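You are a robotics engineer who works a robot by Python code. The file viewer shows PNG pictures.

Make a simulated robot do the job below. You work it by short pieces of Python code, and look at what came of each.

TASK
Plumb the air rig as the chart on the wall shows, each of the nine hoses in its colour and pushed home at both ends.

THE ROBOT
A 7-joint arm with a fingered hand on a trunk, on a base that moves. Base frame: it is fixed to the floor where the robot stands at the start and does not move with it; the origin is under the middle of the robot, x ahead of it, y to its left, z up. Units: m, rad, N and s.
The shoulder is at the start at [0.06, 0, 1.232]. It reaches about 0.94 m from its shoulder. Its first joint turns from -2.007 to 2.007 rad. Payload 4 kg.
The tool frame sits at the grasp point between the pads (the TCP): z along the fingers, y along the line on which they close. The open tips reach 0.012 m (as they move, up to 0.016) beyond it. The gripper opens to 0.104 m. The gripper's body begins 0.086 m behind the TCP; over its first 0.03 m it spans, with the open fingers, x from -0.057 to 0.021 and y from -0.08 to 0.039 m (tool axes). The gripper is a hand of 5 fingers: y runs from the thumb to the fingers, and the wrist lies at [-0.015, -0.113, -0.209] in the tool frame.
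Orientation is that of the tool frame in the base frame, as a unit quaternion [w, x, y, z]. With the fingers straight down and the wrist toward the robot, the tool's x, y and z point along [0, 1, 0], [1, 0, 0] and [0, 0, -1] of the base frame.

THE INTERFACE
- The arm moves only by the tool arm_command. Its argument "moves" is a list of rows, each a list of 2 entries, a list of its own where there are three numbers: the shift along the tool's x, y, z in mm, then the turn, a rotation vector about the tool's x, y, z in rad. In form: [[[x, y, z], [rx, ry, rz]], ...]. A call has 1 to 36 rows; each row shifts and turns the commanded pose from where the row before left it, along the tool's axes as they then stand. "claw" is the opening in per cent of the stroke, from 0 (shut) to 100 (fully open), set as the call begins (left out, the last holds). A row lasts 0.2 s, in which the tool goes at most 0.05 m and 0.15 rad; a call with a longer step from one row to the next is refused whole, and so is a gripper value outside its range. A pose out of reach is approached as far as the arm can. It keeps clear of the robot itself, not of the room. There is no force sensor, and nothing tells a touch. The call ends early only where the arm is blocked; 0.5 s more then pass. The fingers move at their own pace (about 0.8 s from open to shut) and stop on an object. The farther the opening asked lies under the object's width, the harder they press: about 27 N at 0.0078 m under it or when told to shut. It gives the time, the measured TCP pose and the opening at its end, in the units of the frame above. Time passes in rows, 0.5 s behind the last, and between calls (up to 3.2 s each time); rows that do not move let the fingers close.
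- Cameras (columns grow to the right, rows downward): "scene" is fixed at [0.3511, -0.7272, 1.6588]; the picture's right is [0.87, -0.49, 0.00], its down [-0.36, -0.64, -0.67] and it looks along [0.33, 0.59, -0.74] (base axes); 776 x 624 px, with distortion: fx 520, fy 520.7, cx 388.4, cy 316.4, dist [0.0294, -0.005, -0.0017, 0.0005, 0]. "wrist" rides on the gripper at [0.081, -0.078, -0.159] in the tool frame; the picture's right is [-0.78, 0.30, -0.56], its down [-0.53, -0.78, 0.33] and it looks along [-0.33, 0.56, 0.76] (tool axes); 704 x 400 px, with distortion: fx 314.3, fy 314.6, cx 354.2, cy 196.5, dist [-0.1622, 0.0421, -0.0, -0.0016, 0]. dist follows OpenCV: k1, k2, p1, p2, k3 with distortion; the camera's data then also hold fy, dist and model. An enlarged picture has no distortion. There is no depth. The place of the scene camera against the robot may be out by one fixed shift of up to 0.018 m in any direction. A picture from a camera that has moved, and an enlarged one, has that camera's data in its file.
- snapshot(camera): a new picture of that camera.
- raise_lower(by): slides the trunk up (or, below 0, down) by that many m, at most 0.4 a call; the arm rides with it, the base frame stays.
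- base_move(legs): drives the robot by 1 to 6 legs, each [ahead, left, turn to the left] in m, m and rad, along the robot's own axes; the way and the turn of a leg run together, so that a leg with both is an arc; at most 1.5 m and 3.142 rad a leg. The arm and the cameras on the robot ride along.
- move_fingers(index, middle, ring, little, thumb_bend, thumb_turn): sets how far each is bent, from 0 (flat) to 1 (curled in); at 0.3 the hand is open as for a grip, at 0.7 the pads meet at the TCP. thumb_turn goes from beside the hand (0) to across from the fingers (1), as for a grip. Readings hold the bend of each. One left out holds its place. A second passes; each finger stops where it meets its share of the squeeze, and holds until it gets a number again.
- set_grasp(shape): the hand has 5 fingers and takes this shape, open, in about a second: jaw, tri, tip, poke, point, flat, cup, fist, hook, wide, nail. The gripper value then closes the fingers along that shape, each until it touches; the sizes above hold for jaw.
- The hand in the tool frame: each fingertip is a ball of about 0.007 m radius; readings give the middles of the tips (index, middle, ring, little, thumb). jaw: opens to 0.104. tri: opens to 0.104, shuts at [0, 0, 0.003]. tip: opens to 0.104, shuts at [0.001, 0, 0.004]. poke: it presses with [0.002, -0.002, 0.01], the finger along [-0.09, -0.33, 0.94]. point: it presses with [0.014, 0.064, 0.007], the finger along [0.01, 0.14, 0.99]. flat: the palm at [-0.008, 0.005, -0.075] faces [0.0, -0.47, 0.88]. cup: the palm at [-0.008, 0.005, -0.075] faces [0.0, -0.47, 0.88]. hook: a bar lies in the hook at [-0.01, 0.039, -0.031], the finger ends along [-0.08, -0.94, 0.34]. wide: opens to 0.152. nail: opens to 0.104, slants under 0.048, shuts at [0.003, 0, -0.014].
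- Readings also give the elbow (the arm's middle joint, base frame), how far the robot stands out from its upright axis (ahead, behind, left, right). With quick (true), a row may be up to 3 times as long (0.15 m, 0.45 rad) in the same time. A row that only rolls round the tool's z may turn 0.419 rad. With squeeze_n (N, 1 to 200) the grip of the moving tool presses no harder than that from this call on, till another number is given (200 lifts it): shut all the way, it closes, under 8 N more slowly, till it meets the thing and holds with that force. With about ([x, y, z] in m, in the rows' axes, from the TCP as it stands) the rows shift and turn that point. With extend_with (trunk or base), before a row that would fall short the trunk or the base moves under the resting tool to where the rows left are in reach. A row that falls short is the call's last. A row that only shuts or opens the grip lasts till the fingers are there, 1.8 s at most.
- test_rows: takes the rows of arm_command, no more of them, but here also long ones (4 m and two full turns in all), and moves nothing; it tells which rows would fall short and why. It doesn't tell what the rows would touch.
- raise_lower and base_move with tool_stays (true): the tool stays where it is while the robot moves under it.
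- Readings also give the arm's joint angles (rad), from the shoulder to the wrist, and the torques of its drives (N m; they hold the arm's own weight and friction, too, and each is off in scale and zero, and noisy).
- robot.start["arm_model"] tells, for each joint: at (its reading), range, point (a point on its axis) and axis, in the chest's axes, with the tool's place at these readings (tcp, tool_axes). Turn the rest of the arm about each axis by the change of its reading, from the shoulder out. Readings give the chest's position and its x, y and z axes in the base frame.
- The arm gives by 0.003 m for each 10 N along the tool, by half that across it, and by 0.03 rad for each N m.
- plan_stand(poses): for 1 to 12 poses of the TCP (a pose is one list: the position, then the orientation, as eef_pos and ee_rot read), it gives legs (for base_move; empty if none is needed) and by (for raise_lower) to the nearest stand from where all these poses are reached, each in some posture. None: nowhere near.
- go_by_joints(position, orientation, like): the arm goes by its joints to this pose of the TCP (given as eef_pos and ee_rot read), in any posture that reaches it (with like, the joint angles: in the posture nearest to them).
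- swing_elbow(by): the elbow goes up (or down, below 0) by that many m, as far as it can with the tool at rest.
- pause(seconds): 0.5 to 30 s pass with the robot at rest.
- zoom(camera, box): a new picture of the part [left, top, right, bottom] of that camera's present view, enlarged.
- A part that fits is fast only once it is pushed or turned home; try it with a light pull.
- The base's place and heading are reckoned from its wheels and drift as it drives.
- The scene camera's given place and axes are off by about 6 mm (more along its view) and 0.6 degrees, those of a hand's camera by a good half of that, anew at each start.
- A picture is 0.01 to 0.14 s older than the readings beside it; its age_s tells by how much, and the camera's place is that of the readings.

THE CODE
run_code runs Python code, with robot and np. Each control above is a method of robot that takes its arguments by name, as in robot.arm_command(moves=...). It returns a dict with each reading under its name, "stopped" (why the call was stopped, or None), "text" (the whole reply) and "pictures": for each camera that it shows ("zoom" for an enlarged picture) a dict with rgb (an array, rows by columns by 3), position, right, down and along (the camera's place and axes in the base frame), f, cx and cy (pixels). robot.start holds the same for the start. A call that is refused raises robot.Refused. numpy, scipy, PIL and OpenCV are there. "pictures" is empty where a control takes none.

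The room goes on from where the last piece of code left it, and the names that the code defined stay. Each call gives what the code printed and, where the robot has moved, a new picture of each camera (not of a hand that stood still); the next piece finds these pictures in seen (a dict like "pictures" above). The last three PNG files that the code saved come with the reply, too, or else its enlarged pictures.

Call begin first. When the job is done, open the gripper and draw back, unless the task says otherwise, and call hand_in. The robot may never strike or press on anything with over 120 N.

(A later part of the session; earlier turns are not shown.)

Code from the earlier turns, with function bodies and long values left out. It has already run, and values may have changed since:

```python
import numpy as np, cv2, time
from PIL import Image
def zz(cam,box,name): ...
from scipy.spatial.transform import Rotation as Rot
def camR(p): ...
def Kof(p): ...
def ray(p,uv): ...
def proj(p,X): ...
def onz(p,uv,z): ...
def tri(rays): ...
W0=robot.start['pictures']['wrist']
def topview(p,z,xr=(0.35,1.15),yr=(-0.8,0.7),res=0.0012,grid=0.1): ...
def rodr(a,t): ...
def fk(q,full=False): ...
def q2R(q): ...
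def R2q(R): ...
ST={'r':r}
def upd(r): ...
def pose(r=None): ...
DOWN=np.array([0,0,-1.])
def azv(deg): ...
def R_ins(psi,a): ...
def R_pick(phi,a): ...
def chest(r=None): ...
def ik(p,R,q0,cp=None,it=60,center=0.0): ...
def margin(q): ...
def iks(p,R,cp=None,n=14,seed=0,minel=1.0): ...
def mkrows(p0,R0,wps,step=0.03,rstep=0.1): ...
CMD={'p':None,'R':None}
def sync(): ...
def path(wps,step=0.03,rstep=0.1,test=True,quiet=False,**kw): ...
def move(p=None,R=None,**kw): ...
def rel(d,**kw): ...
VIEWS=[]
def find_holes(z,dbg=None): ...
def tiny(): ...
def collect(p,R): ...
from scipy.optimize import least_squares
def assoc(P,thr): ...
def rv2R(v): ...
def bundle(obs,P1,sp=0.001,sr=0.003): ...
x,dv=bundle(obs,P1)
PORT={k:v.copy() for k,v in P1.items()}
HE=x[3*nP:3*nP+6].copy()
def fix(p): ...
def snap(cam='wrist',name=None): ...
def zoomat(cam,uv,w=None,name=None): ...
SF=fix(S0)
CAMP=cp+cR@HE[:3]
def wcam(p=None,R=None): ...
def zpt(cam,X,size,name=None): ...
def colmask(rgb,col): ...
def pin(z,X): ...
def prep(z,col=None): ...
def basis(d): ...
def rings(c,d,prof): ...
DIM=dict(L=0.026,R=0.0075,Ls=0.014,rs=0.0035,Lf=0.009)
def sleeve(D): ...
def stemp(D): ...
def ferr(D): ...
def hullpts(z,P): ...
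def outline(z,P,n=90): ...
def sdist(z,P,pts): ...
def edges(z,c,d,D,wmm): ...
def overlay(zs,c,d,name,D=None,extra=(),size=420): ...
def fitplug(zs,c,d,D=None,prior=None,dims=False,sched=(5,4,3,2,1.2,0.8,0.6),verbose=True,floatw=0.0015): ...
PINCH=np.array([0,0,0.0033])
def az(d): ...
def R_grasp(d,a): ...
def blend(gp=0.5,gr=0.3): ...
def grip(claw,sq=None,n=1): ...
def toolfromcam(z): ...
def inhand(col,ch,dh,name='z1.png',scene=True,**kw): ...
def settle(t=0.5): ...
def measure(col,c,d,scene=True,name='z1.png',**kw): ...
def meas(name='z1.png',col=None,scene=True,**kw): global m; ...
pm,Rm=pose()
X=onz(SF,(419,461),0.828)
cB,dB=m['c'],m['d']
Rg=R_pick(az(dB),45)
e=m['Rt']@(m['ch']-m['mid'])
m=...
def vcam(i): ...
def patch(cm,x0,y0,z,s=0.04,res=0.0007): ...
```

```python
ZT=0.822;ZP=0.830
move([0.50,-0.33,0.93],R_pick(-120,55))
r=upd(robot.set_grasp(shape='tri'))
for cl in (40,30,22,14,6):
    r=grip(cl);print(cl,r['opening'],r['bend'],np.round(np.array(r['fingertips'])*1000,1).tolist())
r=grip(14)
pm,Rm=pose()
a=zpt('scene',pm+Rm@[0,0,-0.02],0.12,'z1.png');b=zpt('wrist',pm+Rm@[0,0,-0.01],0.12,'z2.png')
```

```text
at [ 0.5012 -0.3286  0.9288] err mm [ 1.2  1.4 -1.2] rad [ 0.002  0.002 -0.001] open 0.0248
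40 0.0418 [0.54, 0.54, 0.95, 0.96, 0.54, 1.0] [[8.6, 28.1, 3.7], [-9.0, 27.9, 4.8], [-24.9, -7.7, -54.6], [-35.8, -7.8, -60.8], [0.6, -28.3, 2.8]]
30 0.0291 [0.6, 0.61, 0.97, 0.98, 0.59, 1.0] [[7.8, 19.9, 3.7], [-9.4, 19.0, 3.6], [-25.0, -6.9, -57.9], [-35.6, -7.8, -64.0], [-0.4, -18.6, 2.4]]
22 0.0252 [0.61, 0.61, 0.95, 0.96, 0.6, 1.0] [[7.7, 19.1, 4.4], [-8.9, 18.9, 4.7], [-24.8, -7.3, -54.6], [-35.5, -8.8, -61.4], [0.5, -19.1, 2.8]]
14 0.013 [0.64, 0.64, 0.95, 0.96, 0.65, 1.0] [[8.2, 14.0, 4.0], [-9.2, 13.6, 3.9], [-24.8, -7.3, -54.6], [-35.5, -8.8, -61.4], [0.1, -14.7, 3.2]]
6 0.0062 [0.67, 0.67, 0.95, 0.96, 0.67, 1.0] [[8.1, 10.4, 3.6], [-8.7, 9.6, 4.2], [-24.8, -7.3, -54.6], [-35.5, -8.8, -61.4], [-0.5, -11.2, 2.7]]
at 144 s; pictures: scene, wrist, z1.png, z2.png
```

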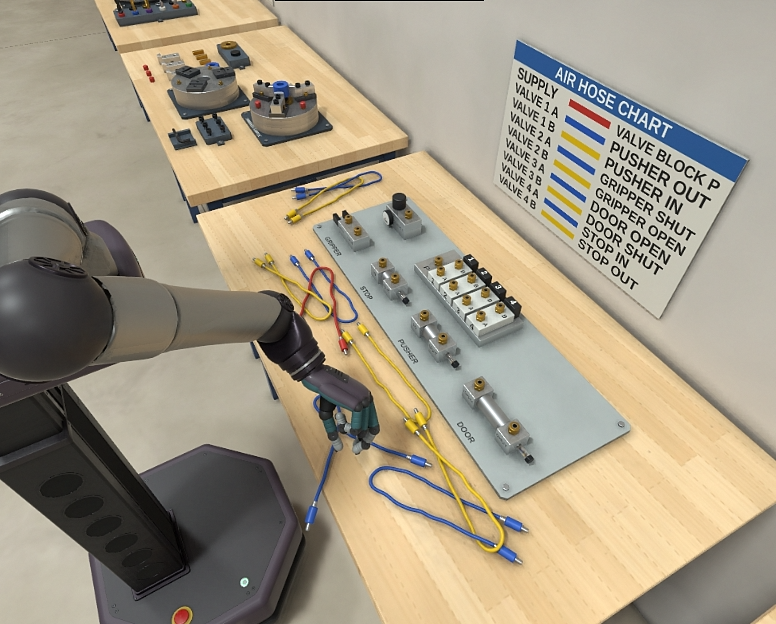

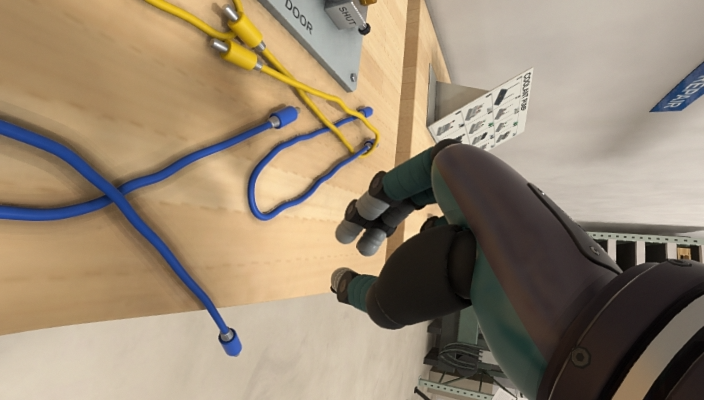

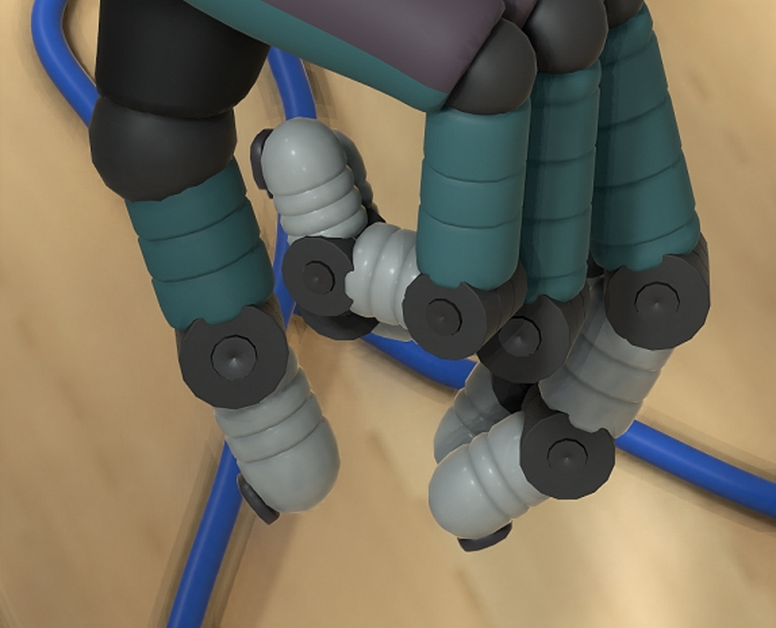

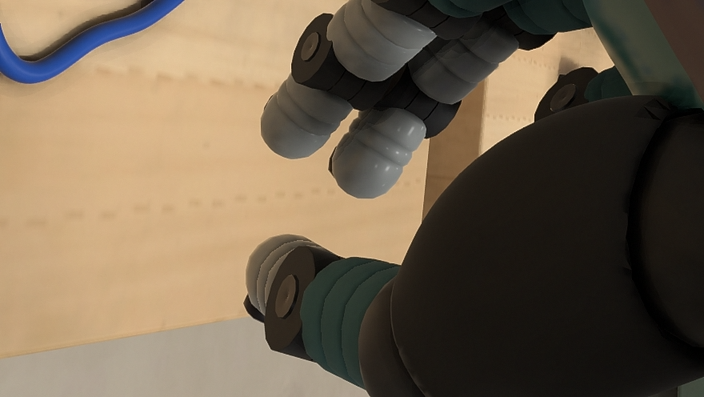

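```python
w=snap()
X,e=tri([ray(SF,(311,515)),ray(w,(230,342))]);print(X,e)
X2,e=tri([ray(SF,(314,504)),ray(w,(225,331))]);print(X2,e)
m=measure('b',X,X-X2)
cB,dB=m['c'],m['d'];print(az(dB),np.degrees(np.arcsin(dB[2])))
for a in (35,45):
    Rg=R_grasp(dB,a);pg=cB-Rg@PINCH
    print(a,'cam',pg+Rg@CAMP,[ (round(o[0],2),np.round(o[1],2),np.round(o[2],2)) for o in iks(pg,Rg)])
print(ST['r']['joint angles'])
```

```text
[ 0.4135 -0.3534  0.8099] [0.0011380711476347194, 0.0011380711476348241]
[ 0.4258 -0.3414  0.815 ] [0.0019773344209897143, 0.001977334420989694]
fit c [ 0.4129 -0.3527  0.8101] d [-0.6858 -0.6615 -0.3035] inl/90 [64, 60] off [[-1.5, 1.3, -0.0]] 
  in hand [ 14.8 -63.6 133. ] a=36.5 dy=-0.265 rel tips (axial,y,out) mm [110.5 -62.7  85.7] tips [[7.7, 13.1, 4.3], [-0.2, -15.0, 3.2]]
-136.03248128014968 -17.668762172477845
35 cam [ 0.4762 -0.1859  0.888 ] [(0.62, array([ 0.39,  1.33, -0.33,  2.04,  0.64, -0.79, -0.4 ]), array([ 0.53, -0.13,  1.31])), (0.62, array([ 0.96,  1.29,  0.17,  2.04,  0.61, -1.12, -0.94]), array([ 0.41, -0.27,  1.33])), (0.62, array([-0.07,  1.6 , -0.71,  2.04,  0.35, -0.53,  0.37]), array([0.57, 0.02, 1.22])), (0.62, array([-0.4 ,  1.96, -0.94,  2.04, -0.25, -0.5 ,  1.38]), array([0.52, 0.13, 1.1 ])), (0.02, array([-0.1 ,  1.63, -0.74,  2.04, -2.84,  0.51, -2.68]), array([0.57, 0.04, 1.21]))]
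45 cam [ 0.4647 -0.197   0.9149] [(0.58, array([ 0.69,  1.23, -0.17,  2.07,  0.38, -0.85, -0.41]), array([ 0.47, -0.21,  1.35])), (0.58, array([ 1.06,  1.23,  0.15,  2.07,  0.42, -0.98, -0.81]), array([ 0.38, -0.29,  1.35])), (0.58, array([ 0.21,  1.43, -0.6 ,  2.07,  0.17, -0.7 ,  0.3 ]), array([ 0.56, -0.07,  1.28])), (0.58, array([-0.25,  1.89, -0.96,  2.07, -0.23, -0.72,  1.33]), array([0.54, 0.08, 1.12]))]
[1.477, 1.22, 0.873, 2.187, 0.583, -1.236, -1.705]
at 144 s; pictures: z1.png
```

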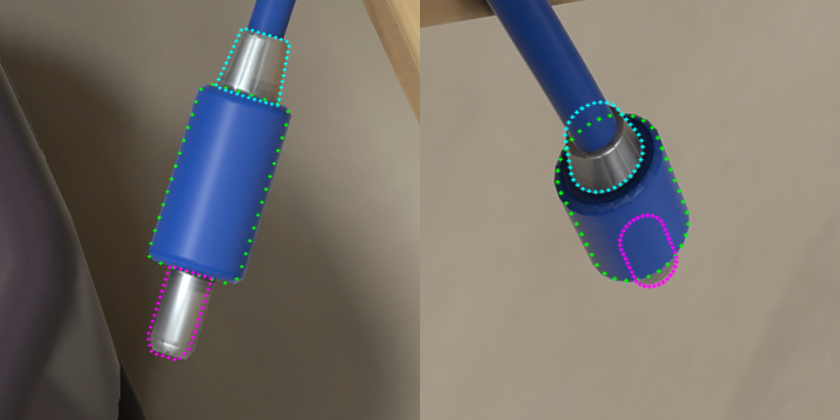

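```python
a=zpt('scene',pose()[0]+pose()[1]@[0,0,-0.02],0.12)
pt,Rt=m['pt'],m['Rt']
def ontool(z,uv,xv):
    o,v=ray(z,uv);o=Rt.T@(o-pt);v=Rt.T@v;return o+v*(xv-o[0])/v[0]
print('view dir in tool',Rt.T@ray(a,(388,314))[1])
for n,uv,xv in [('mid tip',(472,495),-0.009),('mid dip',(567,455),-0.017),('mid pip',(657,298),-0.018),('th tip',(290,462),0),('th dip',(232,355),-0.008),('th pip',(162,130),0.0),('lit tip',(303,160),-0.036),('lit dip',(320,275),-0.044),('lit pip',(443,317),-0.050),('lit mcp',(487,68),-0.046),('ring pip',(521,332),-0.035),('ring mcp',(560,22),-0.03)]:
    print(n,np.round(ontool(a,uv,xv)*1000,1))
s=snap('scene');im=s['rgb'].copy()
HANDFIX=[((0.081,-0.078,-0.159),0.025),((0.06,-0.075,-0.17),0.02),((-0.015,-0.04,-0.115),0.04),((-0.015,-0.07,-0.152),0.045),((-0.015,-0.113,-0.209),0.055)]
for c_,r_ in HANDFIX:
    X=pt+Rt@np.array(c_);uv=proj(s,X);dep=((X-s['position'])@camR(s))[2]
    cv2.circle(im,(int(uv[0]),int(uv[1])),int(r_/dep*520),(0,255,0),1)
Image.fromarray(cv2.resize(im[270:470,220:420],None,fx=3,fy=3,interpolation=cv2.INTER_CUBIC)).save('z1.png')
```

```text
view dir in tool [ 0.9084 -0.0786  0.4107]
mid tip [-9.  14.3  4.6]
mid dip [-17.   29.4  -5.9]
mid pip [-18.   43.2 -31.9]
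th tip [  0.  -14.5   3.5]
th dip [ -8.  -22.2 -18. ]
th pip [  0.  -33.  -51.3]
lit tip [-36.   -7.8 -61.5]
lit dip [-44.   -4.9 -47.1]
lit pip [-50.   13.4 -43.3]
lit mcp [-46.   19.9 -79.8]
ring pip [-35.   23.7 -34.1]
ring mcp [-30.   29.7 -80.5]
at 144 s; pictures: z1.png
```

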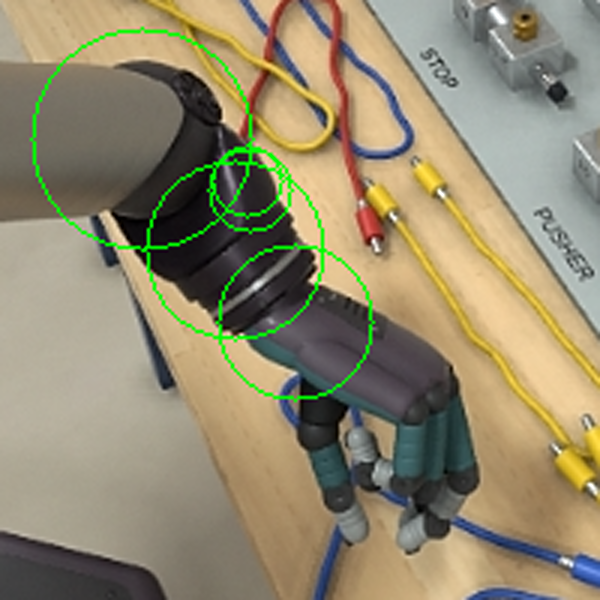

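```python
def hand_spheres(shape,op=0.014):
    g=(op-0.014)/2;ix=0.008 if shape=='tri' else 0.0
    H={'itip':((ix,0.014+g,0.004),0.007),'idip':((ix+0.002,0.029+g*.8,-0.006),0.0095),'imid':((ix+0.003,0.036+g*.6,-0.018),0.008),'ipip':((ix*0.6+0.006,0.043+g*.5,-0.030),0.010),'imcp':((0.012,0.032,-0.075),0.012),
    'rpip':((-0.028,0.024,-0.034),0.010),'rdip':((-0.026,0.0,-0.038),0.0095),'lpip':((-0.043,0.013,-0.043),0.010),'ldip':((-0.038,-0.005,-0.047),0.009),'lmcp':((-0.046,0.02,-0.08),0.012),'lpro':((-0.045,0.017,-0.06),0.009),
    'ttip':((0,-0.0145-g,0.003),0.0087),'tdip':((0,-0.022-g*.8,-0.018),0.011),'tpip':((0,-0.033-g*.5,-0.051),0.014),'tbase':((0.003,-0.03,-0.08),0.02),
    'palm':((-0.017,0,-0.09),0.035),'palm2':((-0.015,-0.03,-0.11),0.04),'ring':((-0.015,-0.055,-0.135),0.045),'w1':((-0.015,-0.08,-0.165),0.045),'wrist':((-0.015,-0.113,-0.209),0.055),
    'cam':((0.085,-0.083,-0.168),0.024),'stalk':((0.05,-0.085,-0.172),0.015)}
    if shape=='tri': H.update(mtip=((-0.009,0.014+g,0.004),0.007),mdip=((-0.009,0.029+g*.8,-0.007),0.0095),mpip=((-0.010,0.043+g*.5,-0.032),0.010))
    else: H.update(mpip=((-0.01,0.028,-0.03),0.01),mdip=((-0.009,0.005,-0.033),0.0095))
    return H
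PA=np.arctan2(-(PORT['GO'][0]-PORT['DS'][0]),PORT['GO'][1]-PORT['DS'][1]);RP=rv2R([0,0,PA]);print(np.degrees(PA))
LP={k:RP.T@v for k,v in PORT.items()}
BOX={}
def addbox(n,x0,x1,y0,y1,z1,z0=0.78): BOX[n]=(np.array([x0,y0,z0]),np.array([x1,y1,z1]))
def lp(uv,z): return RP.T@onz(SF,uv,z)
print('table',lp((197,214),ZT),lp((424,151),ZT),lp((382,623),ZT),lp((775,503),ZT),lp((572,623),ZT))
print('panel',lp((313,226),ZP),lp((504,498),ZP),lp((632,428),ZP))
print('vblock',lp((414,263),0.8525),lp((479,342),0.8525),lp((524,323),0.8525),'sol',lp((514,304),0.885),'knob',lp((399,197),0.915))
print({k:np.round(v,4).tolist() for k,v in LP.items()})
```

```text
-1.8256170213492549
table [0.4612 0.5689 0.822 ] [1.1714 0.5619 0.822 ] [ 0.4544 -0.5364  0.822 ] [ 1.1033 -0.6801  0.822 ] [ 0.6933 -0.6617  0.822 ]
panel [0.7155 0.3614 0.83  ] [ 0.7151 -0.4717  0.83  ] [ 0.9986 -0.4729  0.83  ]
vblock [0.8628 0.0867 0.8525] [ 0.8585 -0.188   0.8525] [ 0.9716 -0.1892  0.8525] sol [ 0.963  -0.1572  0.885 ] knob [0.9164 0.26   0.915 ]
{'P': [0.9119, 0.0576, 0.8685], '1A': [0.8839, 0.0056, 0.8905], '1B': [0.932, 0.0056, 0.8905], '2A': [0.8839, -0.0464, 0.8905], '2B': [0.9319, -0.0464, 0.8905], '3A': [0.8839, -0.0984, 0.8905], '3B': [0.9319, -0.0984, 0.8905], '4A': [0.8839, -0.1504, 0.8905], '4B': [0.9319, -0.1504, 0.8904], 'SUP': [0.922, 0.2196, 0.8946], 'GO': [0.787, 0.2876, 0.8827], 'GS': [0.787, 0.2336, 0.8827], 'SI': [0.787, 0.1007, 0.8826], 'SO': [0.7869, 0.0406, 0.8824], 'PI': [0.7869, -0.0884, 0.8824], 'PO': [0.7869, -0.1604, 0.8824], 'DO': [0.787, -0.2874, 0.8823], 'DS': [0.787, -0.3914, 0.8822]}
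at 144 s; pictures: none, as the robot has not moved
```

```python
addbox('table',0.456,1.18,-0.68,0.57,ZT);addbox('panel',0.712,1.002,-0.478,0.368,ZP);addbox('wall',1.18,1.4,-2,2,2.0,0)
addbox('vbase',0.857,0.975,-0.19,0.088,0.8525);addbox('valves',0.864,0.952,-0.172,0.027,0.8745);addbox('sol',0.952,0.978,-0.168,0.023,0.886)
addbox('reg',0.902,0.942,0.198,0.283,0.8786);addbox('knob',0.904,0.94,0.243,0.28,0.918);addbox('gauge',0.885,0.902,0.24,0.282,0.882)
addbox('grip',0.77,0.804,0.212,0.335,0.867)
for n,a_,b_ in (('stop','SI','SO'),('push','PI','PO'),('door','DO','DS')):
    addbox(n,0.769,0.805,LP[b_][1]-0.018,LP[a_][1]+0.018,0.8665);addbox(n+'rod',0.78,0.794,LP[b_][1]-0.06,LP[b_][1],0.856)
PLUGGED={}
def clearance(p,R,shape='tri',op=0.02,skip=(),n=3,skipparts=()):
    out=[]
    for hn,(c_,r_) in hand_spheres(shape,op).items():
        if hn in skipparts: continue
        X=RP.T@(np.array(p)+R@np.array(c_))
        for bn,(lo,hi) in BOX.items():
            if bn in skip: continue
            out.append((np.linalg.norm(np.maximum(0,np.maximum(lo-X,X-hi)))-r_,hn,bn))
        for k,P in LP.items():
            if k in skip: continue
            dr=np.linalg.norm(X[:2]-P[:2])
            out.append((np.hypot(max(dr-0.0095,0),max(X[2]-P[2],0))-r_,hn,k))
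            if k in PLUGGED:
                out.append((np.hypot(max(dr-0.007,0),max(X[2]-P[2]-0.028,0))-r_,hn,k+'plug'))
                out.append((np.hypot(max(dr-0.004,0),max(X[2]-P[2]-0.05,0))-r_,hn,k+'hose'))
    out.sort();return [(round(float(o[0])*1000,1),o[1],o[2]) for o in out[:n]]
def R_gr(d,a,roll=0):
    d=np.array(d)/np.linalg.norm(d);return rv2R(d*np.radians(roll))@R_grasp(d,a)
PINCH=np.array([-0.0003,0,0.0036])
for a in (30,35,40,45):
    for roll in (-20,-10,0,10):
        Rg=R_gr(dB,a,roll);print(a,roll,clearance(cB-Rg@PINCH,Rg,'tri',0.03))
```

```text
30 -20 [(-10.0, 'ipip', 'table'), (-9.5, 'idip', 'table'), (-8.0, 'imid', 'table')]
30 -10 [(-10.0, 'ipip', 'table'), (-9.5, 'idip', 'table'), (-8.0, 'imid', 'table')]
30 0 [(-9.5, 'idip', 'table'), (-8.0, 'imid', 'table'), (-4.5, 'ipip', 'table')]
30 10 [(-9.5, 'idip', 'table'), (-4.8, 'imid', 'table'), (2.5, 'mdip', 'table')]
35 -20 [(-10.0, 'ipip', 'table'), (-9.5, 'idip', 'table'), (-8.0, 'imid', 'table')]
35 -10 [(-9.8, 'ipip', 'table'), (-9.5, 'idip', 'table'), (-8.0, 'imid', 'table')]
35 0 [(-9.5, 'idip', 'table'), (-8.0, 'imid', 'table'), (-2.3, 'mdip', 'table')]
35 10 [(-9.5, 'idip', 'table'), (-2.8, 'imid', 'table'), (3.2, 'mdip', 'table')]
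40 -20 [(-10.0, 'ipip', 'table'), (-9.5, 'idip', 'table'), (-8.0, 'imid', 'table')]
40 -10 [(-9.5, 'idip', 'table'), (-8.0, 'imid', 'table'), (-7.4, 'ipip', 'table')]
40 0 [(-9.5, 'idip', 'table'), (-7.6, 'imid', 'table'), (-1.5, 'mdip', 'table')]
40 10 [(-9.5, 'idip', 'table'), (-1.0, 'imid', 'table'), (3.9, 'mdip', 'table')]
45 -20 [(-10.0, 'ipip', 'table'), (-9.5, 'idip', 'table'), (-8.0, 'imid', 'table')]
45 -10 [(-9.5, 'idip', 'table'), (-8.0, 'imid', 'table'), (-5.1, 'ipip', 'table')]
45 0 [(-9.5, 'idip', 'table'), (-5.9, 'imid', 'table'), (-0.7, 'mdip', 'table')]
45 10 [(-9.5, 'idip', 'table'), (0.8, 'imid', 'table'), (4.5, 'mdip', 'table')]
at 144 s; pictures: none, as the robot has not moved
```

```python
for a in (40,45,50):
    for roll in (25,35,45):
        Rg=R_gr(dB,a,roll);print(a,roll,clearance(cB-Rg@PINCH,Rg,'tri',0.024,n=4),[round(o[0],2) for o in iks(cB-Rg@PINCH,Rg,n=4)])
```

```text
40 25 [(-4.1, 'idip', 'table'), (7.6, 'imid', 'table'), (7.8, 'itip', 'table'), (13.6, 'mdip', 'table')] [0.62, 0.53, 0.49]
40 35 [(1.6, 'idip', 'table'), (9.0, 'itip', 'table'), (10.4, 'cam', 'table'), (12.8, 'imid', 'table')] [0.67, 0.44]
40 45 [(-4.9, 'cam', 'table'), (7.2, 'idip', 'table'), (10.6, 'itip', 'table'), (16.6, 'stalk', 'table')] [0.75, 0.27]
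45 25 [(-2.9, 'idip', 'table'), (7.6, 'itip', 'table'), (9.2, 'imid', 'table'), (14.2, 'mdip', 'table')] [0.59, 0.54, 0.5]
45 35 [(2.8, 'idip', 'table'), (8.9, 'itip', 'table'), (14.4, 'imid', 'table'), (19.9, 'mdip', 'table')] [0.64, 0.34]
45 45 [(4.5, 'cam', 'table'), (8.3, 'idip', 'table'), (10.5, 'itip', 'table'), (19.4, 'imid', 'table')] [0.72, 0.05]
50 25 [(-1.7, 'idip', 'table'), (7.6, 'itip', 'table'), (10.7, 'imid', 'table'), (14.7, 'mdip', 'table')] [0.56, 0.56, 0.5]
50 35 [(4.0, 'idip', 'table'), (8.8, 'itip', 'table'), (15.9, 'imid', 'table'), (20.4, 'mdip', 'table')] [0.62, 0.44, 0.29]
50 45 [(9.5, 'idip', 'table'), (10.5, 'itip', 'table'), (13.2, 'cam', 'table'), (21.0, 'imid', 'table')] [0.69, 0.04]
at 144 s; pictures: none, as the robot has not moved
```

```python
Rg=R_gr(dB,45,36);nvec=Rg@np.array([0.707,0,0.707])
pg=cB-Rg@PINCH
path([(pg+[0,0,0.08],Rg),(pg-nvec*0.03,Rg,0.015)],claw=28);settle()
m=measure('b',cB,dB,name='z1.png')
print([clearance(pg-nvec*s,Rg,'tri',0.029,n=1) for s in (0.03,0.02,0.01,0)])
```

```text
at [ 0.395  -0.3408  0.8367] err mm [-0.9  2.   0.8] rad [-0.001  0.003  0.001] open 0.0272
fit c [ 0.4129 -0.355   0.8148] d [-0.6847 -0.6542 -0.3214] inl/90 [55, 52] off [[-1.0, -1.9, 3.2]] 
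  in hand [21.5  1.6 25.9] a=44.3 dy=-0.018 rel tips (axial,y,out) mm [ 3.8  1.6 28.2] tips [[7.8, 22.1, 4.1], [0.1, -22.1, 2.7]]
[[(31.4, 'itip', 'table')], [(22.5, 'itip', 'table')], [(13.5, 'idip', 'table')], [(3.8, 'idip', 'table')]]
at 147 s; pictures: scene, wrist, z1.png
```

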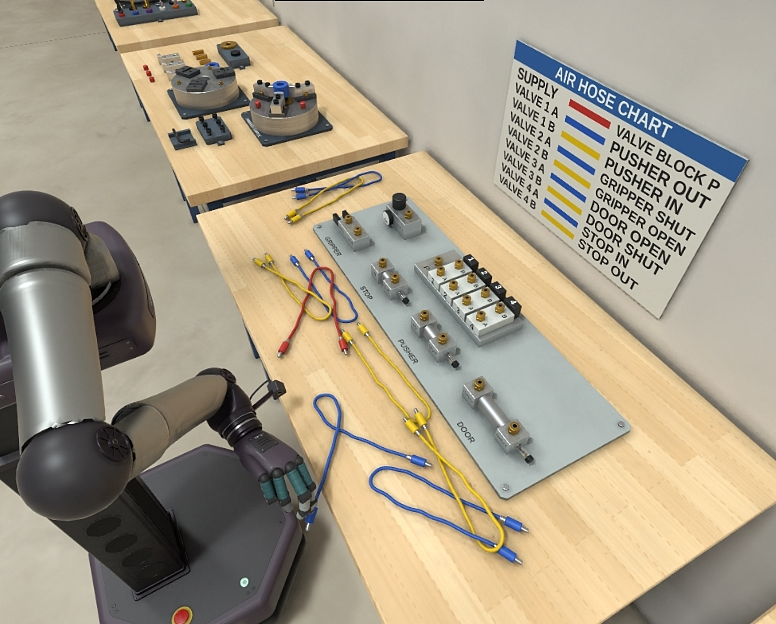

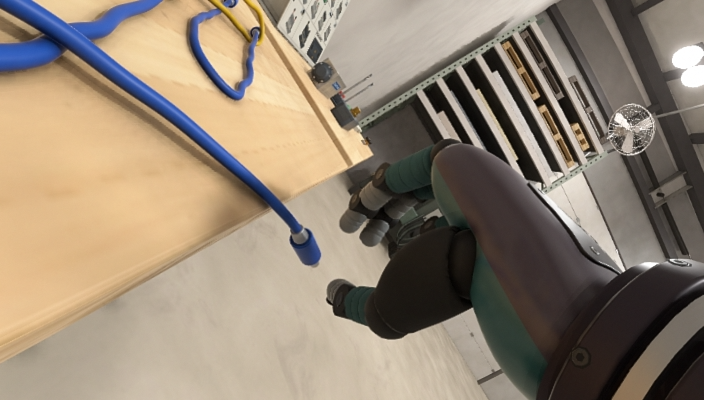

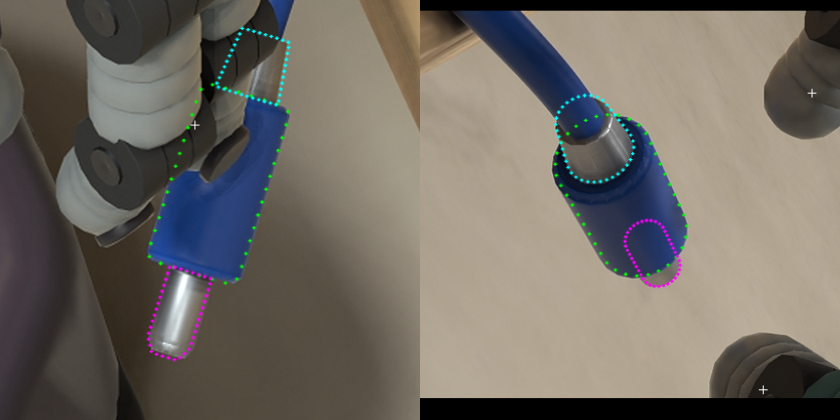

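```python
def fitplug(zs,c,d,D=None,prior=None,dims=False,sched=(5,4,3,2,1.2,0.8,0.6),verbose=True,floatw=0.001,bw=0.15):
    D=dict(D or DIM);c=np.array(c,float);d=np.array(d,float);d/=np.linalg.norm(d)
    fl=[i for i,z in enumerate(zs) if z['cam']=='wrist' and not z.get('exact')] if (floatw and len(zs)>1) else []
    offs=np.zeros((len(zs),3));bias=np.zeros(len(zs));nz=len(zs)
    for z in zs: z.setdefault('pos0',np.array(z['position']));z['position']=z['pos0'].copy()
    for w in sched:
        Es=[edges(z,c,d,D,w) for z in zs];u,v=basis(d)
        def un(x):
            dd=d+x[3]*u*0.05+x[4]*v*0.05;o=offs.copy()
            for j,i in enumerate(fl): o[i]+=x[5+nz+3*j:8+nz+3*j]*1e-3
            return c+x[:3]*1e-3,dd/np.linalg.norm(dd),bias+x[5:5+nz],o
        def res(x):
            cc,dd,b,o=un(x);P=rings(cc,dd,sleeve(D));rr=[]
            for i,(z,(e,ppm)) in enumerate(zip(zs,Es)):
                if len(e):
                    s=sdist(z,P-(o[i]-offs[i]),e)/ppm-b[i];k=w/4
                    rr.append(np.sign(s)*k*np.sqrt(np.log1p((s/k)**2))/0.35)
            rr.append(x*0.05);rr.append(b/bw)
            if fl: rr.append(o[fl].ravel()/floatw)
            if prior: rr.append(np.array(prior(cc,dd)))
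            return np.concatenate(rr)
        def jac(x):
            r0=res(x);return np.stack([(res(x+0.02*e)-r0)/0.02 for e in np.eye(len(x))],1)
        s=least_squares(res,np.zeros(5+nz+3*len(fl)),jac=jac,max_nfev=8);c,d,bias,offs=un(s.x)
        for i,z in enumerate(zs): z['position']=z['pos0']+offs[i]
    P=rings(c,d,sleeve(D));q=[]
    for z,b in zip(zs,bias):
        e,ppm=edges(z,c,d,D,0.6);z['_e']=e
        q.append(int((np.abs(sdist(z,P,e)/ppm-b)<0.25).sum()) if len(e) else 0)
    if verbose: print('fit c',c,'d',np.round(d,3),'inl',q,'off',np.round(offs[fl]*1000,1).tolist(),'bias',np.round(bias,2))
    return c,d,q
m=measure('b',cB,dB,name=None)
tg=PINCH+np.array([-0.707,0,0.707])*0.0
e=m['Rt']@(m['ch']-tg);rel(e,step=0.008);settle()
m=measure('b',m['c'],m['d'],name='z1.png')
```

```text
fit c [ 0.4131 -0.3535  0.8118] d [-0.677 -0.661 -0.325] inl [57, 56] off [[-0.7, 0.0, 0.5]] bias [0.15 0.11]
  in hand [21.4  1.7 26.4] a=43.7 dy=-0.012 rel tips (axial,y,out) mm [ 4.5  1.7 28.5] tips [[7.8, 22.1, 4.1], [0.1, -22.1, 2.7]]
at [ 0.4152 -0.3523  0.8136] err mm [0.7 0.1 1.2] rad [-0.     0.002  0.002] open 0.0272
fit c [ 0.4129 -0.3532  0.8113] d [-0.678 -0.657 -0.329] inl [50, 45] off [[-0.0, -0.2, 0.4]] bias [0.03 0.1 ]
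  in hand [-0.9 -0.8  3. ] a=43.7 dy=-0.016 rel tips (axial,y,out) mm [ 3.1 -0.8 -3.7] tips [[7.8, 22.1, 4.1], [0.1, -22.1, 2.7]]
at 149 s; pictures: scene, wrist, z1.png
```

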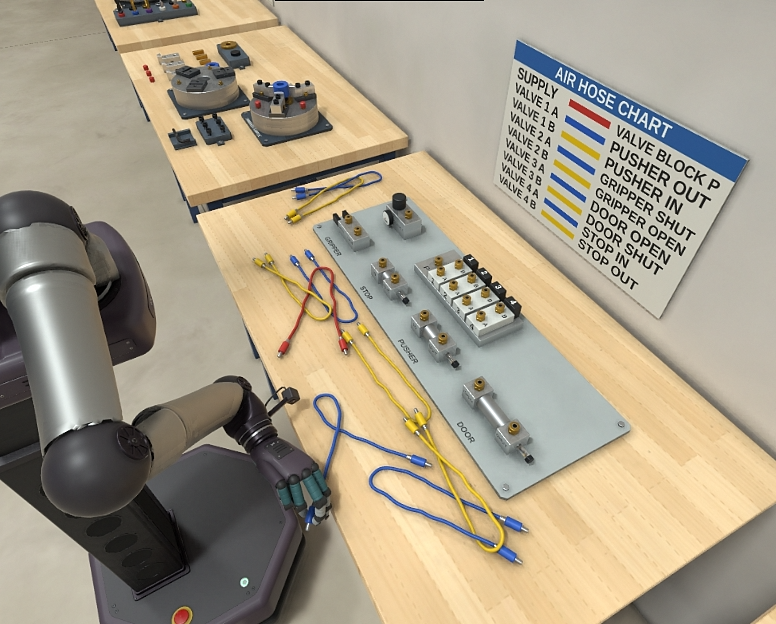

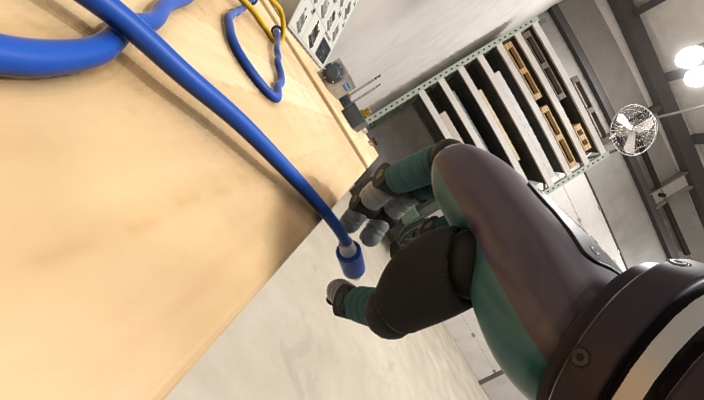

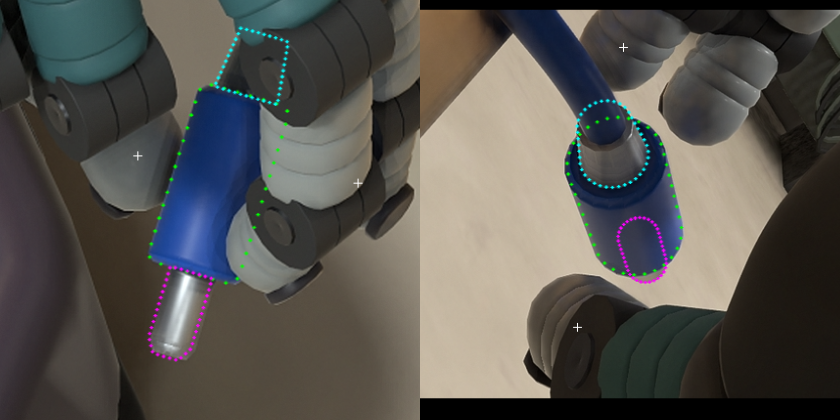

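```python
def measure(col,c,d,scene=True,name='z1.png',hold=False,**kw):
    zw=prep(zpt('wrist',c,0.10),col);Z=[zw]
    if scene: Z=[prep(zpt('scene',c,0.12),col),zw]
    c,d,q=fitplug(Z,c,d,**kw);pt,Rt=toolfromcam(zw);ch=Rt.T@(c-pt);dh=Rt.T@d
    ft=np.array(ST['r']['fingertips']);tri_=ST['r']['shape']=='tri'
    mid=((ft[0]+ft[1])/2+ft[4])/2 if tri_ else (ft[0]+ft[4])/2
    n=np.cross([0,1,0],dh);n/=np.linalg.norm(n);e=ch-mid;ii=[0,1,4] if tri_ else [0,4]
    print('  t=%.1f hand'%ST['r']['t'],np.round(ch*1000,1),'a=%.1f dy=%.3f'%(np.degrees(np.arctan2(-dh[0],dh[2])),dh[1]),'(ax,y,out)',np.round([e@dh*1000,e[1]*1000,e@n*1000],1),'tips',np.round(ft[ii]*1000,1).tolist())
    if name: overlay(Z,c,d,name,extra=[pt+Rt@ft[i] for i in ii])
    return dict(c=c,d=d,ch=ch,dh=dh,pt=pt,Rt=Rt,q=q,Z=Z,mid=mid)
r=grip(0,sq=10)
meas('z1.png')
rel([0.0,0,0.04],step=0.01);settle()
meas('z2.png')
```

```text
fit c [ 0.4132 -0.3534  0.8122] d [-0.635 -0.69  -0.347] inl [42, 36] off [[-0.2, -0.2, 0.7]] bias [-0.04  0.15]
  t=150.8 hand [-0.6 -0.2  2.6] a=40.9 dy=0.017 (ax,y,out) [ 0.2  2.  -1. ] tips [[9.2, 7.6, 3.8], [-9.1, 11.2, 3.0], [0.3, -13.7, 2.8]]
at [ 0.4153 -0.3509  0.853 ] err mm [0.8 1.5 0.6] rad [-0.     0.002  0.002] open 0.0078
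fit c [ 0.4136 -0.3532  0.8523] d [-0.64  -0.691 -0.336] inl [41, 36] off [[-0.8, -0.0, 0.9]] bias [-0.01  0.13]
  t=152.7 hand [-0.7 -0.2  2.6] a=41.5 dy=0.020 (ax,y,out) [ 0.3  2.  -1. ] tips [[9.2, 7.6, 3.8], [-9.1, 11.2, 3.0], [0.3, -13.7, 2.8]]
at 153 s; pictures: scene, wrist, z1.png, z2.png
```

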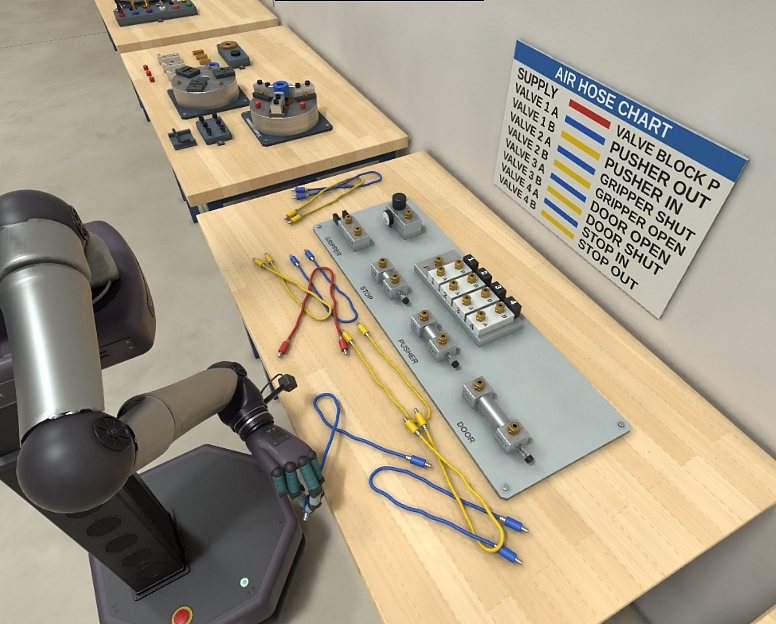

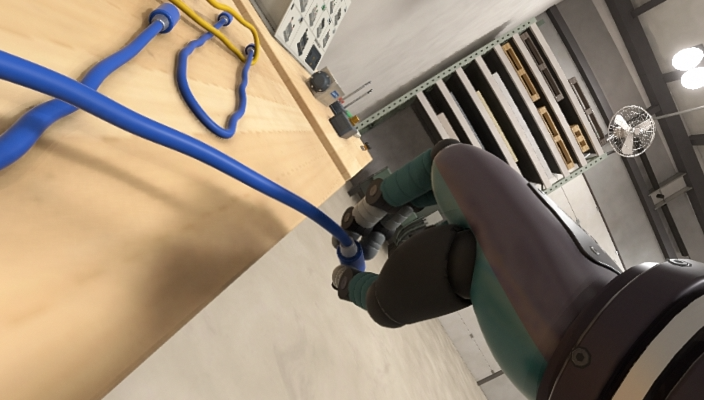

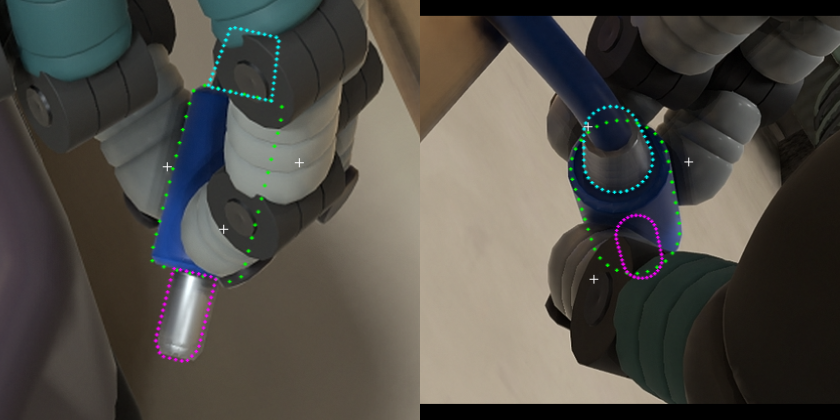

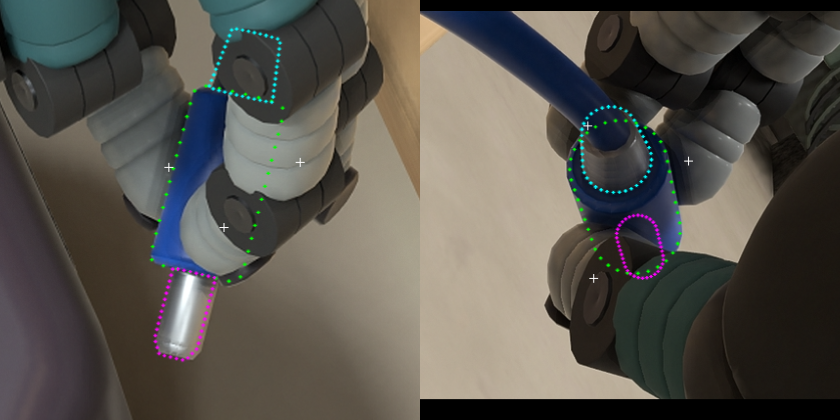

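```python
def R_for(dh,psi,dw=DOWN):
    dh=dh/np.linalg.norm(dh);h=np.cross([0,1,0],dh);h/=np.linalg.norm(h)
    A=np.array([dh,h,np.cross(dh,h)]).T
    dw=np.array(dw)/np.linalg.norm(dw);hw=azv(psi);hw=hw-dw*(hw@dw);hw/=np.linalg.norm(hw)
    B=np.array([dw,hw,np.cross(dw,hw)]).T
    return B@A.T
print(np.abs(R_for(np.array([-np.sin(.7),0,np.cos(.7)]),30)-R_ins(30,np.degrees(.7))).max())
move([0.52,-0.33,0.92],R_for(m['dh'],55),step=0.015,rstep=0.08);settle()
meas(None)
settle(5);meas(None)
settle(5);meas('z1.png')
```

```text
1.1102230246251565e-16
at [ 0.5215 -0.3293  0.9202] err mm [1.5 0.7 0.2] rad [-0.001  0.     0.004] open 0.0069
fit c [ 0.5177 -0.3289  0.9179] d [-0.284  0.037 -0.958] inl [18, 30] off [[-0.3, 0.8, -0.3]] bias [0.05 0.1 ]
  t=158.8 hand [-2.7 -2.7  0.7] a=49.3 dy=-0.234 (ax,y,out) [-0.1 -0.7 -3.4] tips [[8.6, 6.7, 4.0], [-9.3, 11.3, 4.3], [-1.0, -13.1, 2.6]]
fit c [ 0.5174 -0.3289  0.9174] d [-0.334  0.014 -0.942] inl [18, 32] off [[-0.5, 1.1, -0.4]] bias [0.04 0.03]
  t=164.4 hand [-3.2 -2.6  0.9] a=52.2 dy=-0.263 (ax,y,out) [ 0.6 -0.6 -3.5] tips [[8.6, 6.7, 4.0], [-9.3, 11.3, 4.3], [-1.0, -13.1, 2.6]]
fit c [ 0.5174 -0.3292  0.9177] d [-0.336  0.012 -0.942] inl [22, 31] off [[-0.4, 0.8, -0.3]] bias [0.07 0.03]
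  t=169.4 hand [-3.1 -2.8  0.6] a=52.4 dy=-0.262 (ax,y,out) [ 0.4 -0.7 -3.7] tips [[8.6, 6.7, 4.0], [-9.3, 11.3, 4.3], [-1.0, -13.1, 2.6]]
at 169 s; pictures: scene, wrist, z1.png
```

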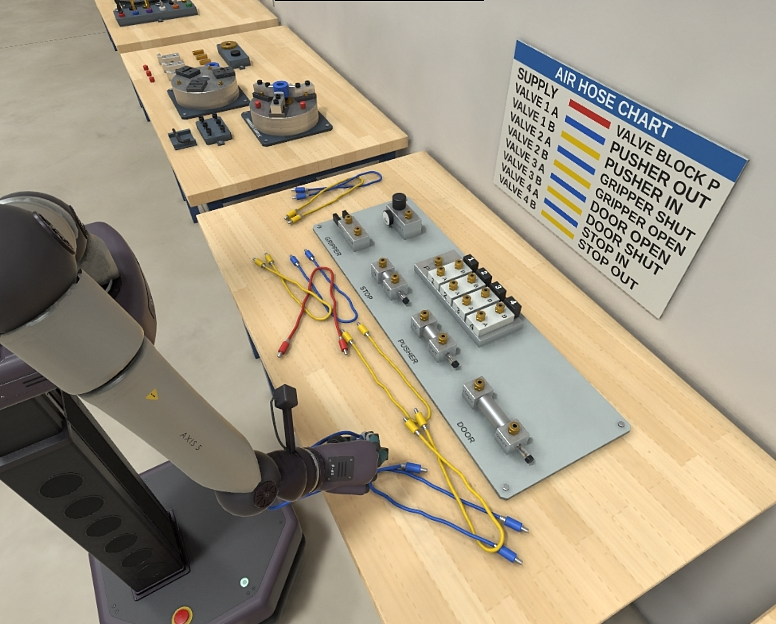

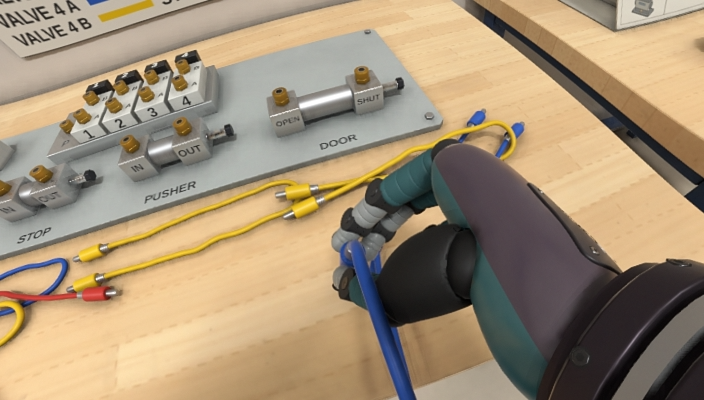

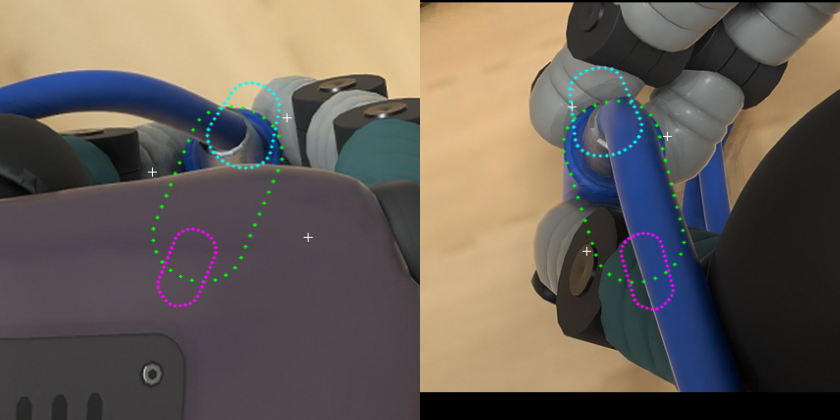

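```python
def pathclear(wps,shape='tri',op=0.014,skip=(),n=12,skipparts=()):
    pc,Rc=CMD['p'],CMD['R'];out=[]
    for wp in wps:
        p1=pc if wp[0] is None else np.array(wp[0],float);R1=Rc if wp[1] is None else wp[1];rv=Rot.from_matrix(Rc.T@R1).as_rotvec()
        out.append(min(clearance(pc+(p1-pc)*t,Rc@rv2R(rv*t),shape,op,skip,1,skipparts)[0]+(round(float(t),2),) for t in np.linspace(1/n,1,n)));pc,Rc=p1,R1
    return out
z=zpt('scene',RP@[0.712,-0.41,ZP],0.12);im=z['rgb'].copy()
for xx,zz_,colr in((0.712,ZP,(255,0,0)),(0.712,ZT,(0,0,255))):
    for yy in np.arange(-0.47,-0.35,0.005):
        u=proj(z,RP@[xx,yy,zz_]);cv2.circle(im,(int(round(u[0])),int(round(u[1]))),1,colr,-1)
Image.fromarray(im).save('z1.png')
chB=np.array([-0.7,-0.2,2.6])*1e-3;dhB=np.array([-np.sin(np.radians(43)),0,np.cos(np.radians(43))])
Rs=R_pick(-15,43)
wps=[([0.60,-0.37,0.92],Rs),(RP@[0.70,-0.39,0.86],Rs)]
print(pathclear(wps));print(robot.test_rows(moves=mkrows(CMD['p'],CMD['R'],wps,0.03,0.1)[0])['text'])
```

```text
[(80.8, 'ttip', 'table', 0.5), (17.2, 'itip', 'panel', 1.0)]
every row is in reach
fingertips at the last pose, as now bent (base frame): [[0.687, -0.403, 0.851], [0.7, -0.403, 0.864], [0.657, -0.407, 0.923], [0.662, -0.409, 0.935], [0.688, -0.424, 0.859]]
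at 169 s; pictures: scene, wrist, z1.png
```

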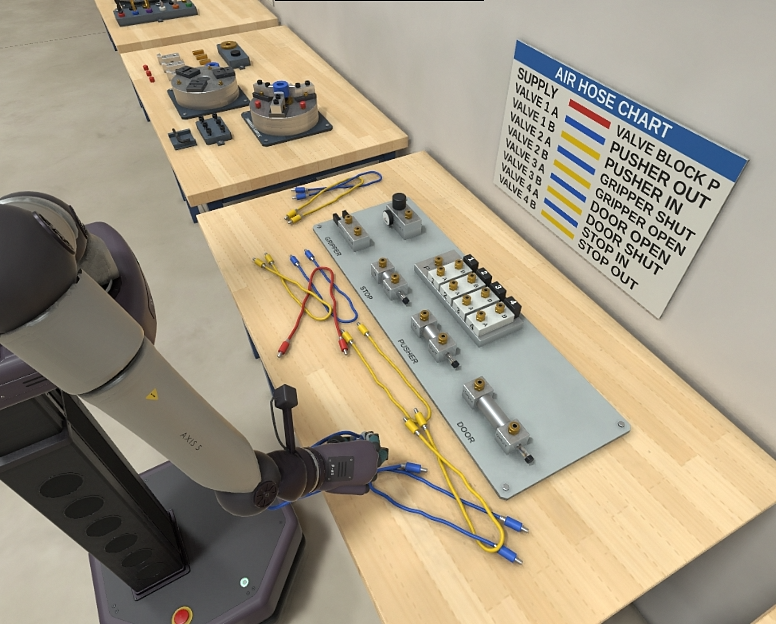

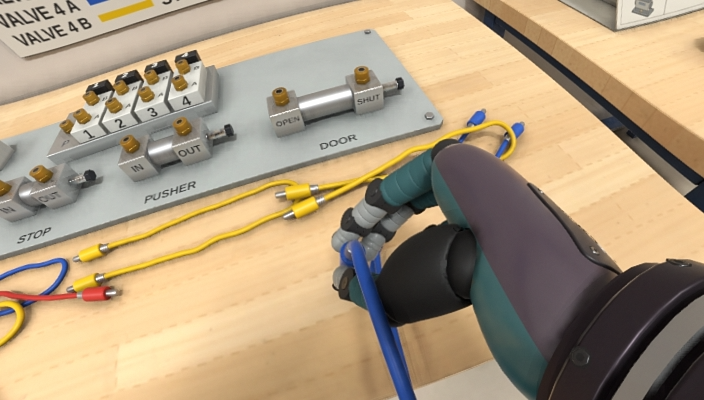

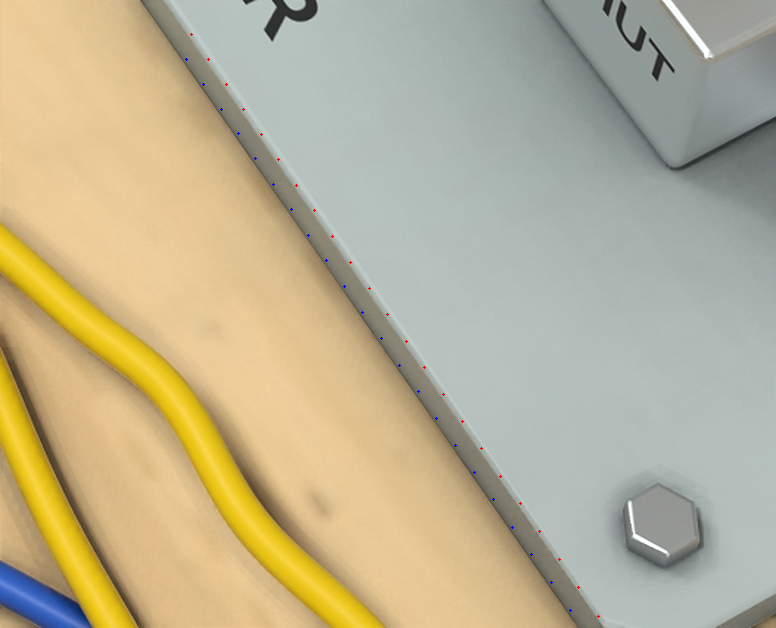

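```python
path(wps,step=0.02,rstep=0.1);settle()
m['ch'],m['dh']=chB,dhB
meas('z1.png')
```

```text
at [ 0.6883 -0.41    0.8602] err mm [1.1 2.1 0.2] rad [0.    0.005 0.001] open 0.0072
fit c [ 0.6902 -0.4112  0.8604] d [ 0.959 -0.211 -0.19 ] inl [43, 36] off [[0.3, 0.5, 1.2]] bias [0.03 0.11]
  t=176.3 hand [-0.6 -0.6  2. ] a=32.3 dy=0.046 (ax,y,out) [-0.8  1.5 -0.7] tips [[8.6, 6.7, 4.0], [-8.7, 11.1, 3.2], [-1.0, -13.1, 2.6]]
at 176 s; pictures: scene, wrist, z1.png
```

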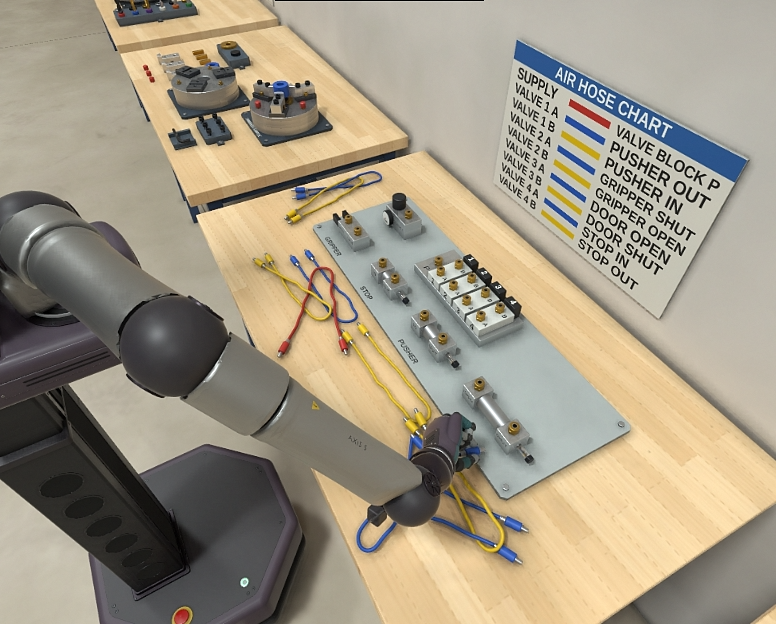

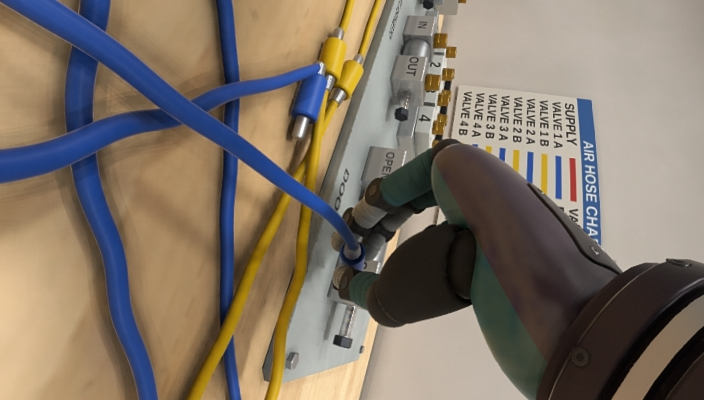

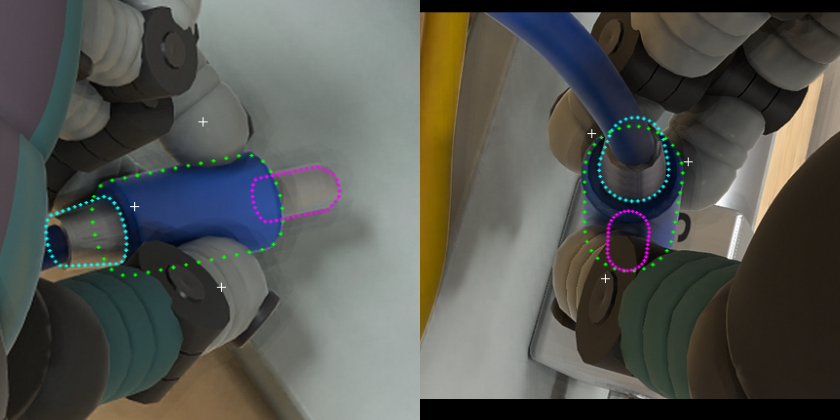

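```python
def place_to(ct,Rn,step=0.006,**kw):
    dR=Rn@CMD['R'].T;Rt=dR@m['Rt'];pt=np.array(ct)-Rt@m['ch']
    return move(CMD['p']+(pt-m['pt']),Rn,step=step,**kw)
Rn=R_pick(-15,39);ct=RP@[0.7035,-0.39,0.8395]
print(clearance(ct-Rn@m['ch'],Rn,'tri',0.02,n=4))
place_to(ct,Rn);settle()
meas(None)
r=grip(24);settle()
c0,d0=m['c'],m['d']
m=measure('b',c0,d0,name='z1.png')
rel([0,0,0.06],step=0.012);settle()
m=measure('b',m['c'],m['d'],name='z2.png');print(RP.T@m['c'])
```

```text
[(1.4, 'itip', 'panel'), (2.5, 'itip', 'table'), (4.8, 'idip', 'table'), (5.7, 'idip', 'panel')]
at [ 0.6875 -0.4114  0.8386] err mm [-0.2  1.7 -0.4] rad [-0.005 -0.002  0.002] open 0.0072
fit c [ 0.6904 -0.4134  0.8396] d [ 0.971 -0.216 -0.102] inl [38, 44] off [[0.0, 0.1, 0.7]] bias [ 0.05 -0.01]
  t=178.1 hand [-1.  -0.4  2. ] a=32.9 dy=0.044 (ax,y,out) [-0.6  1.9 -1. ] tips [[8.6, 6.7, 4.0], [-8.8, 10.3, 3.3], [-1.0, -13.1, 2.6]]
fit c [ 0.6903 -0.4123  0.8393] d [ 0.973 -0.201 -0.115] inl [51, 54] off [[-0.2, -0.1, 0.5]] bias [ 0.09 -0.15]
  t=180.0 hand [-1.9  0.4  1.7] a=32.2 dy=0.058 (ax,y,out) [-0.6  1.3 -1.8] tips [[7.9, 18.8, 3.8], [-9.5, 20.0, 3.9], [-0.5, -21.1, 2.5]]
at [ 0.6894 -0.4116  0.8985] err mm [ 1.7  1.5 -0.5] rad [-0.006  0.001 -0.001] open 0.0253
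fit c [ 0.6898 -0.413   0.8403] d [ 0.977 -0.168 -0.129] inl [24, 77] off [[0.3, 0.7, 0.4]] bias [-0.01  0.15]
  t=182.3 hand [45.7 -0.8 35.5] a=31.5 dy=0.091 (ax,y,out) [ 3.5  0.2 56.2] tips [[9.0, 18.5, 3.7], [-9.5, 20.0, 3.9], [-0.5, -21.1, 2.5]]
[ 0.7026 -0.3908  0.8403]
at 182 s; pictures: scene, wrist, z1.png, z2.png
```

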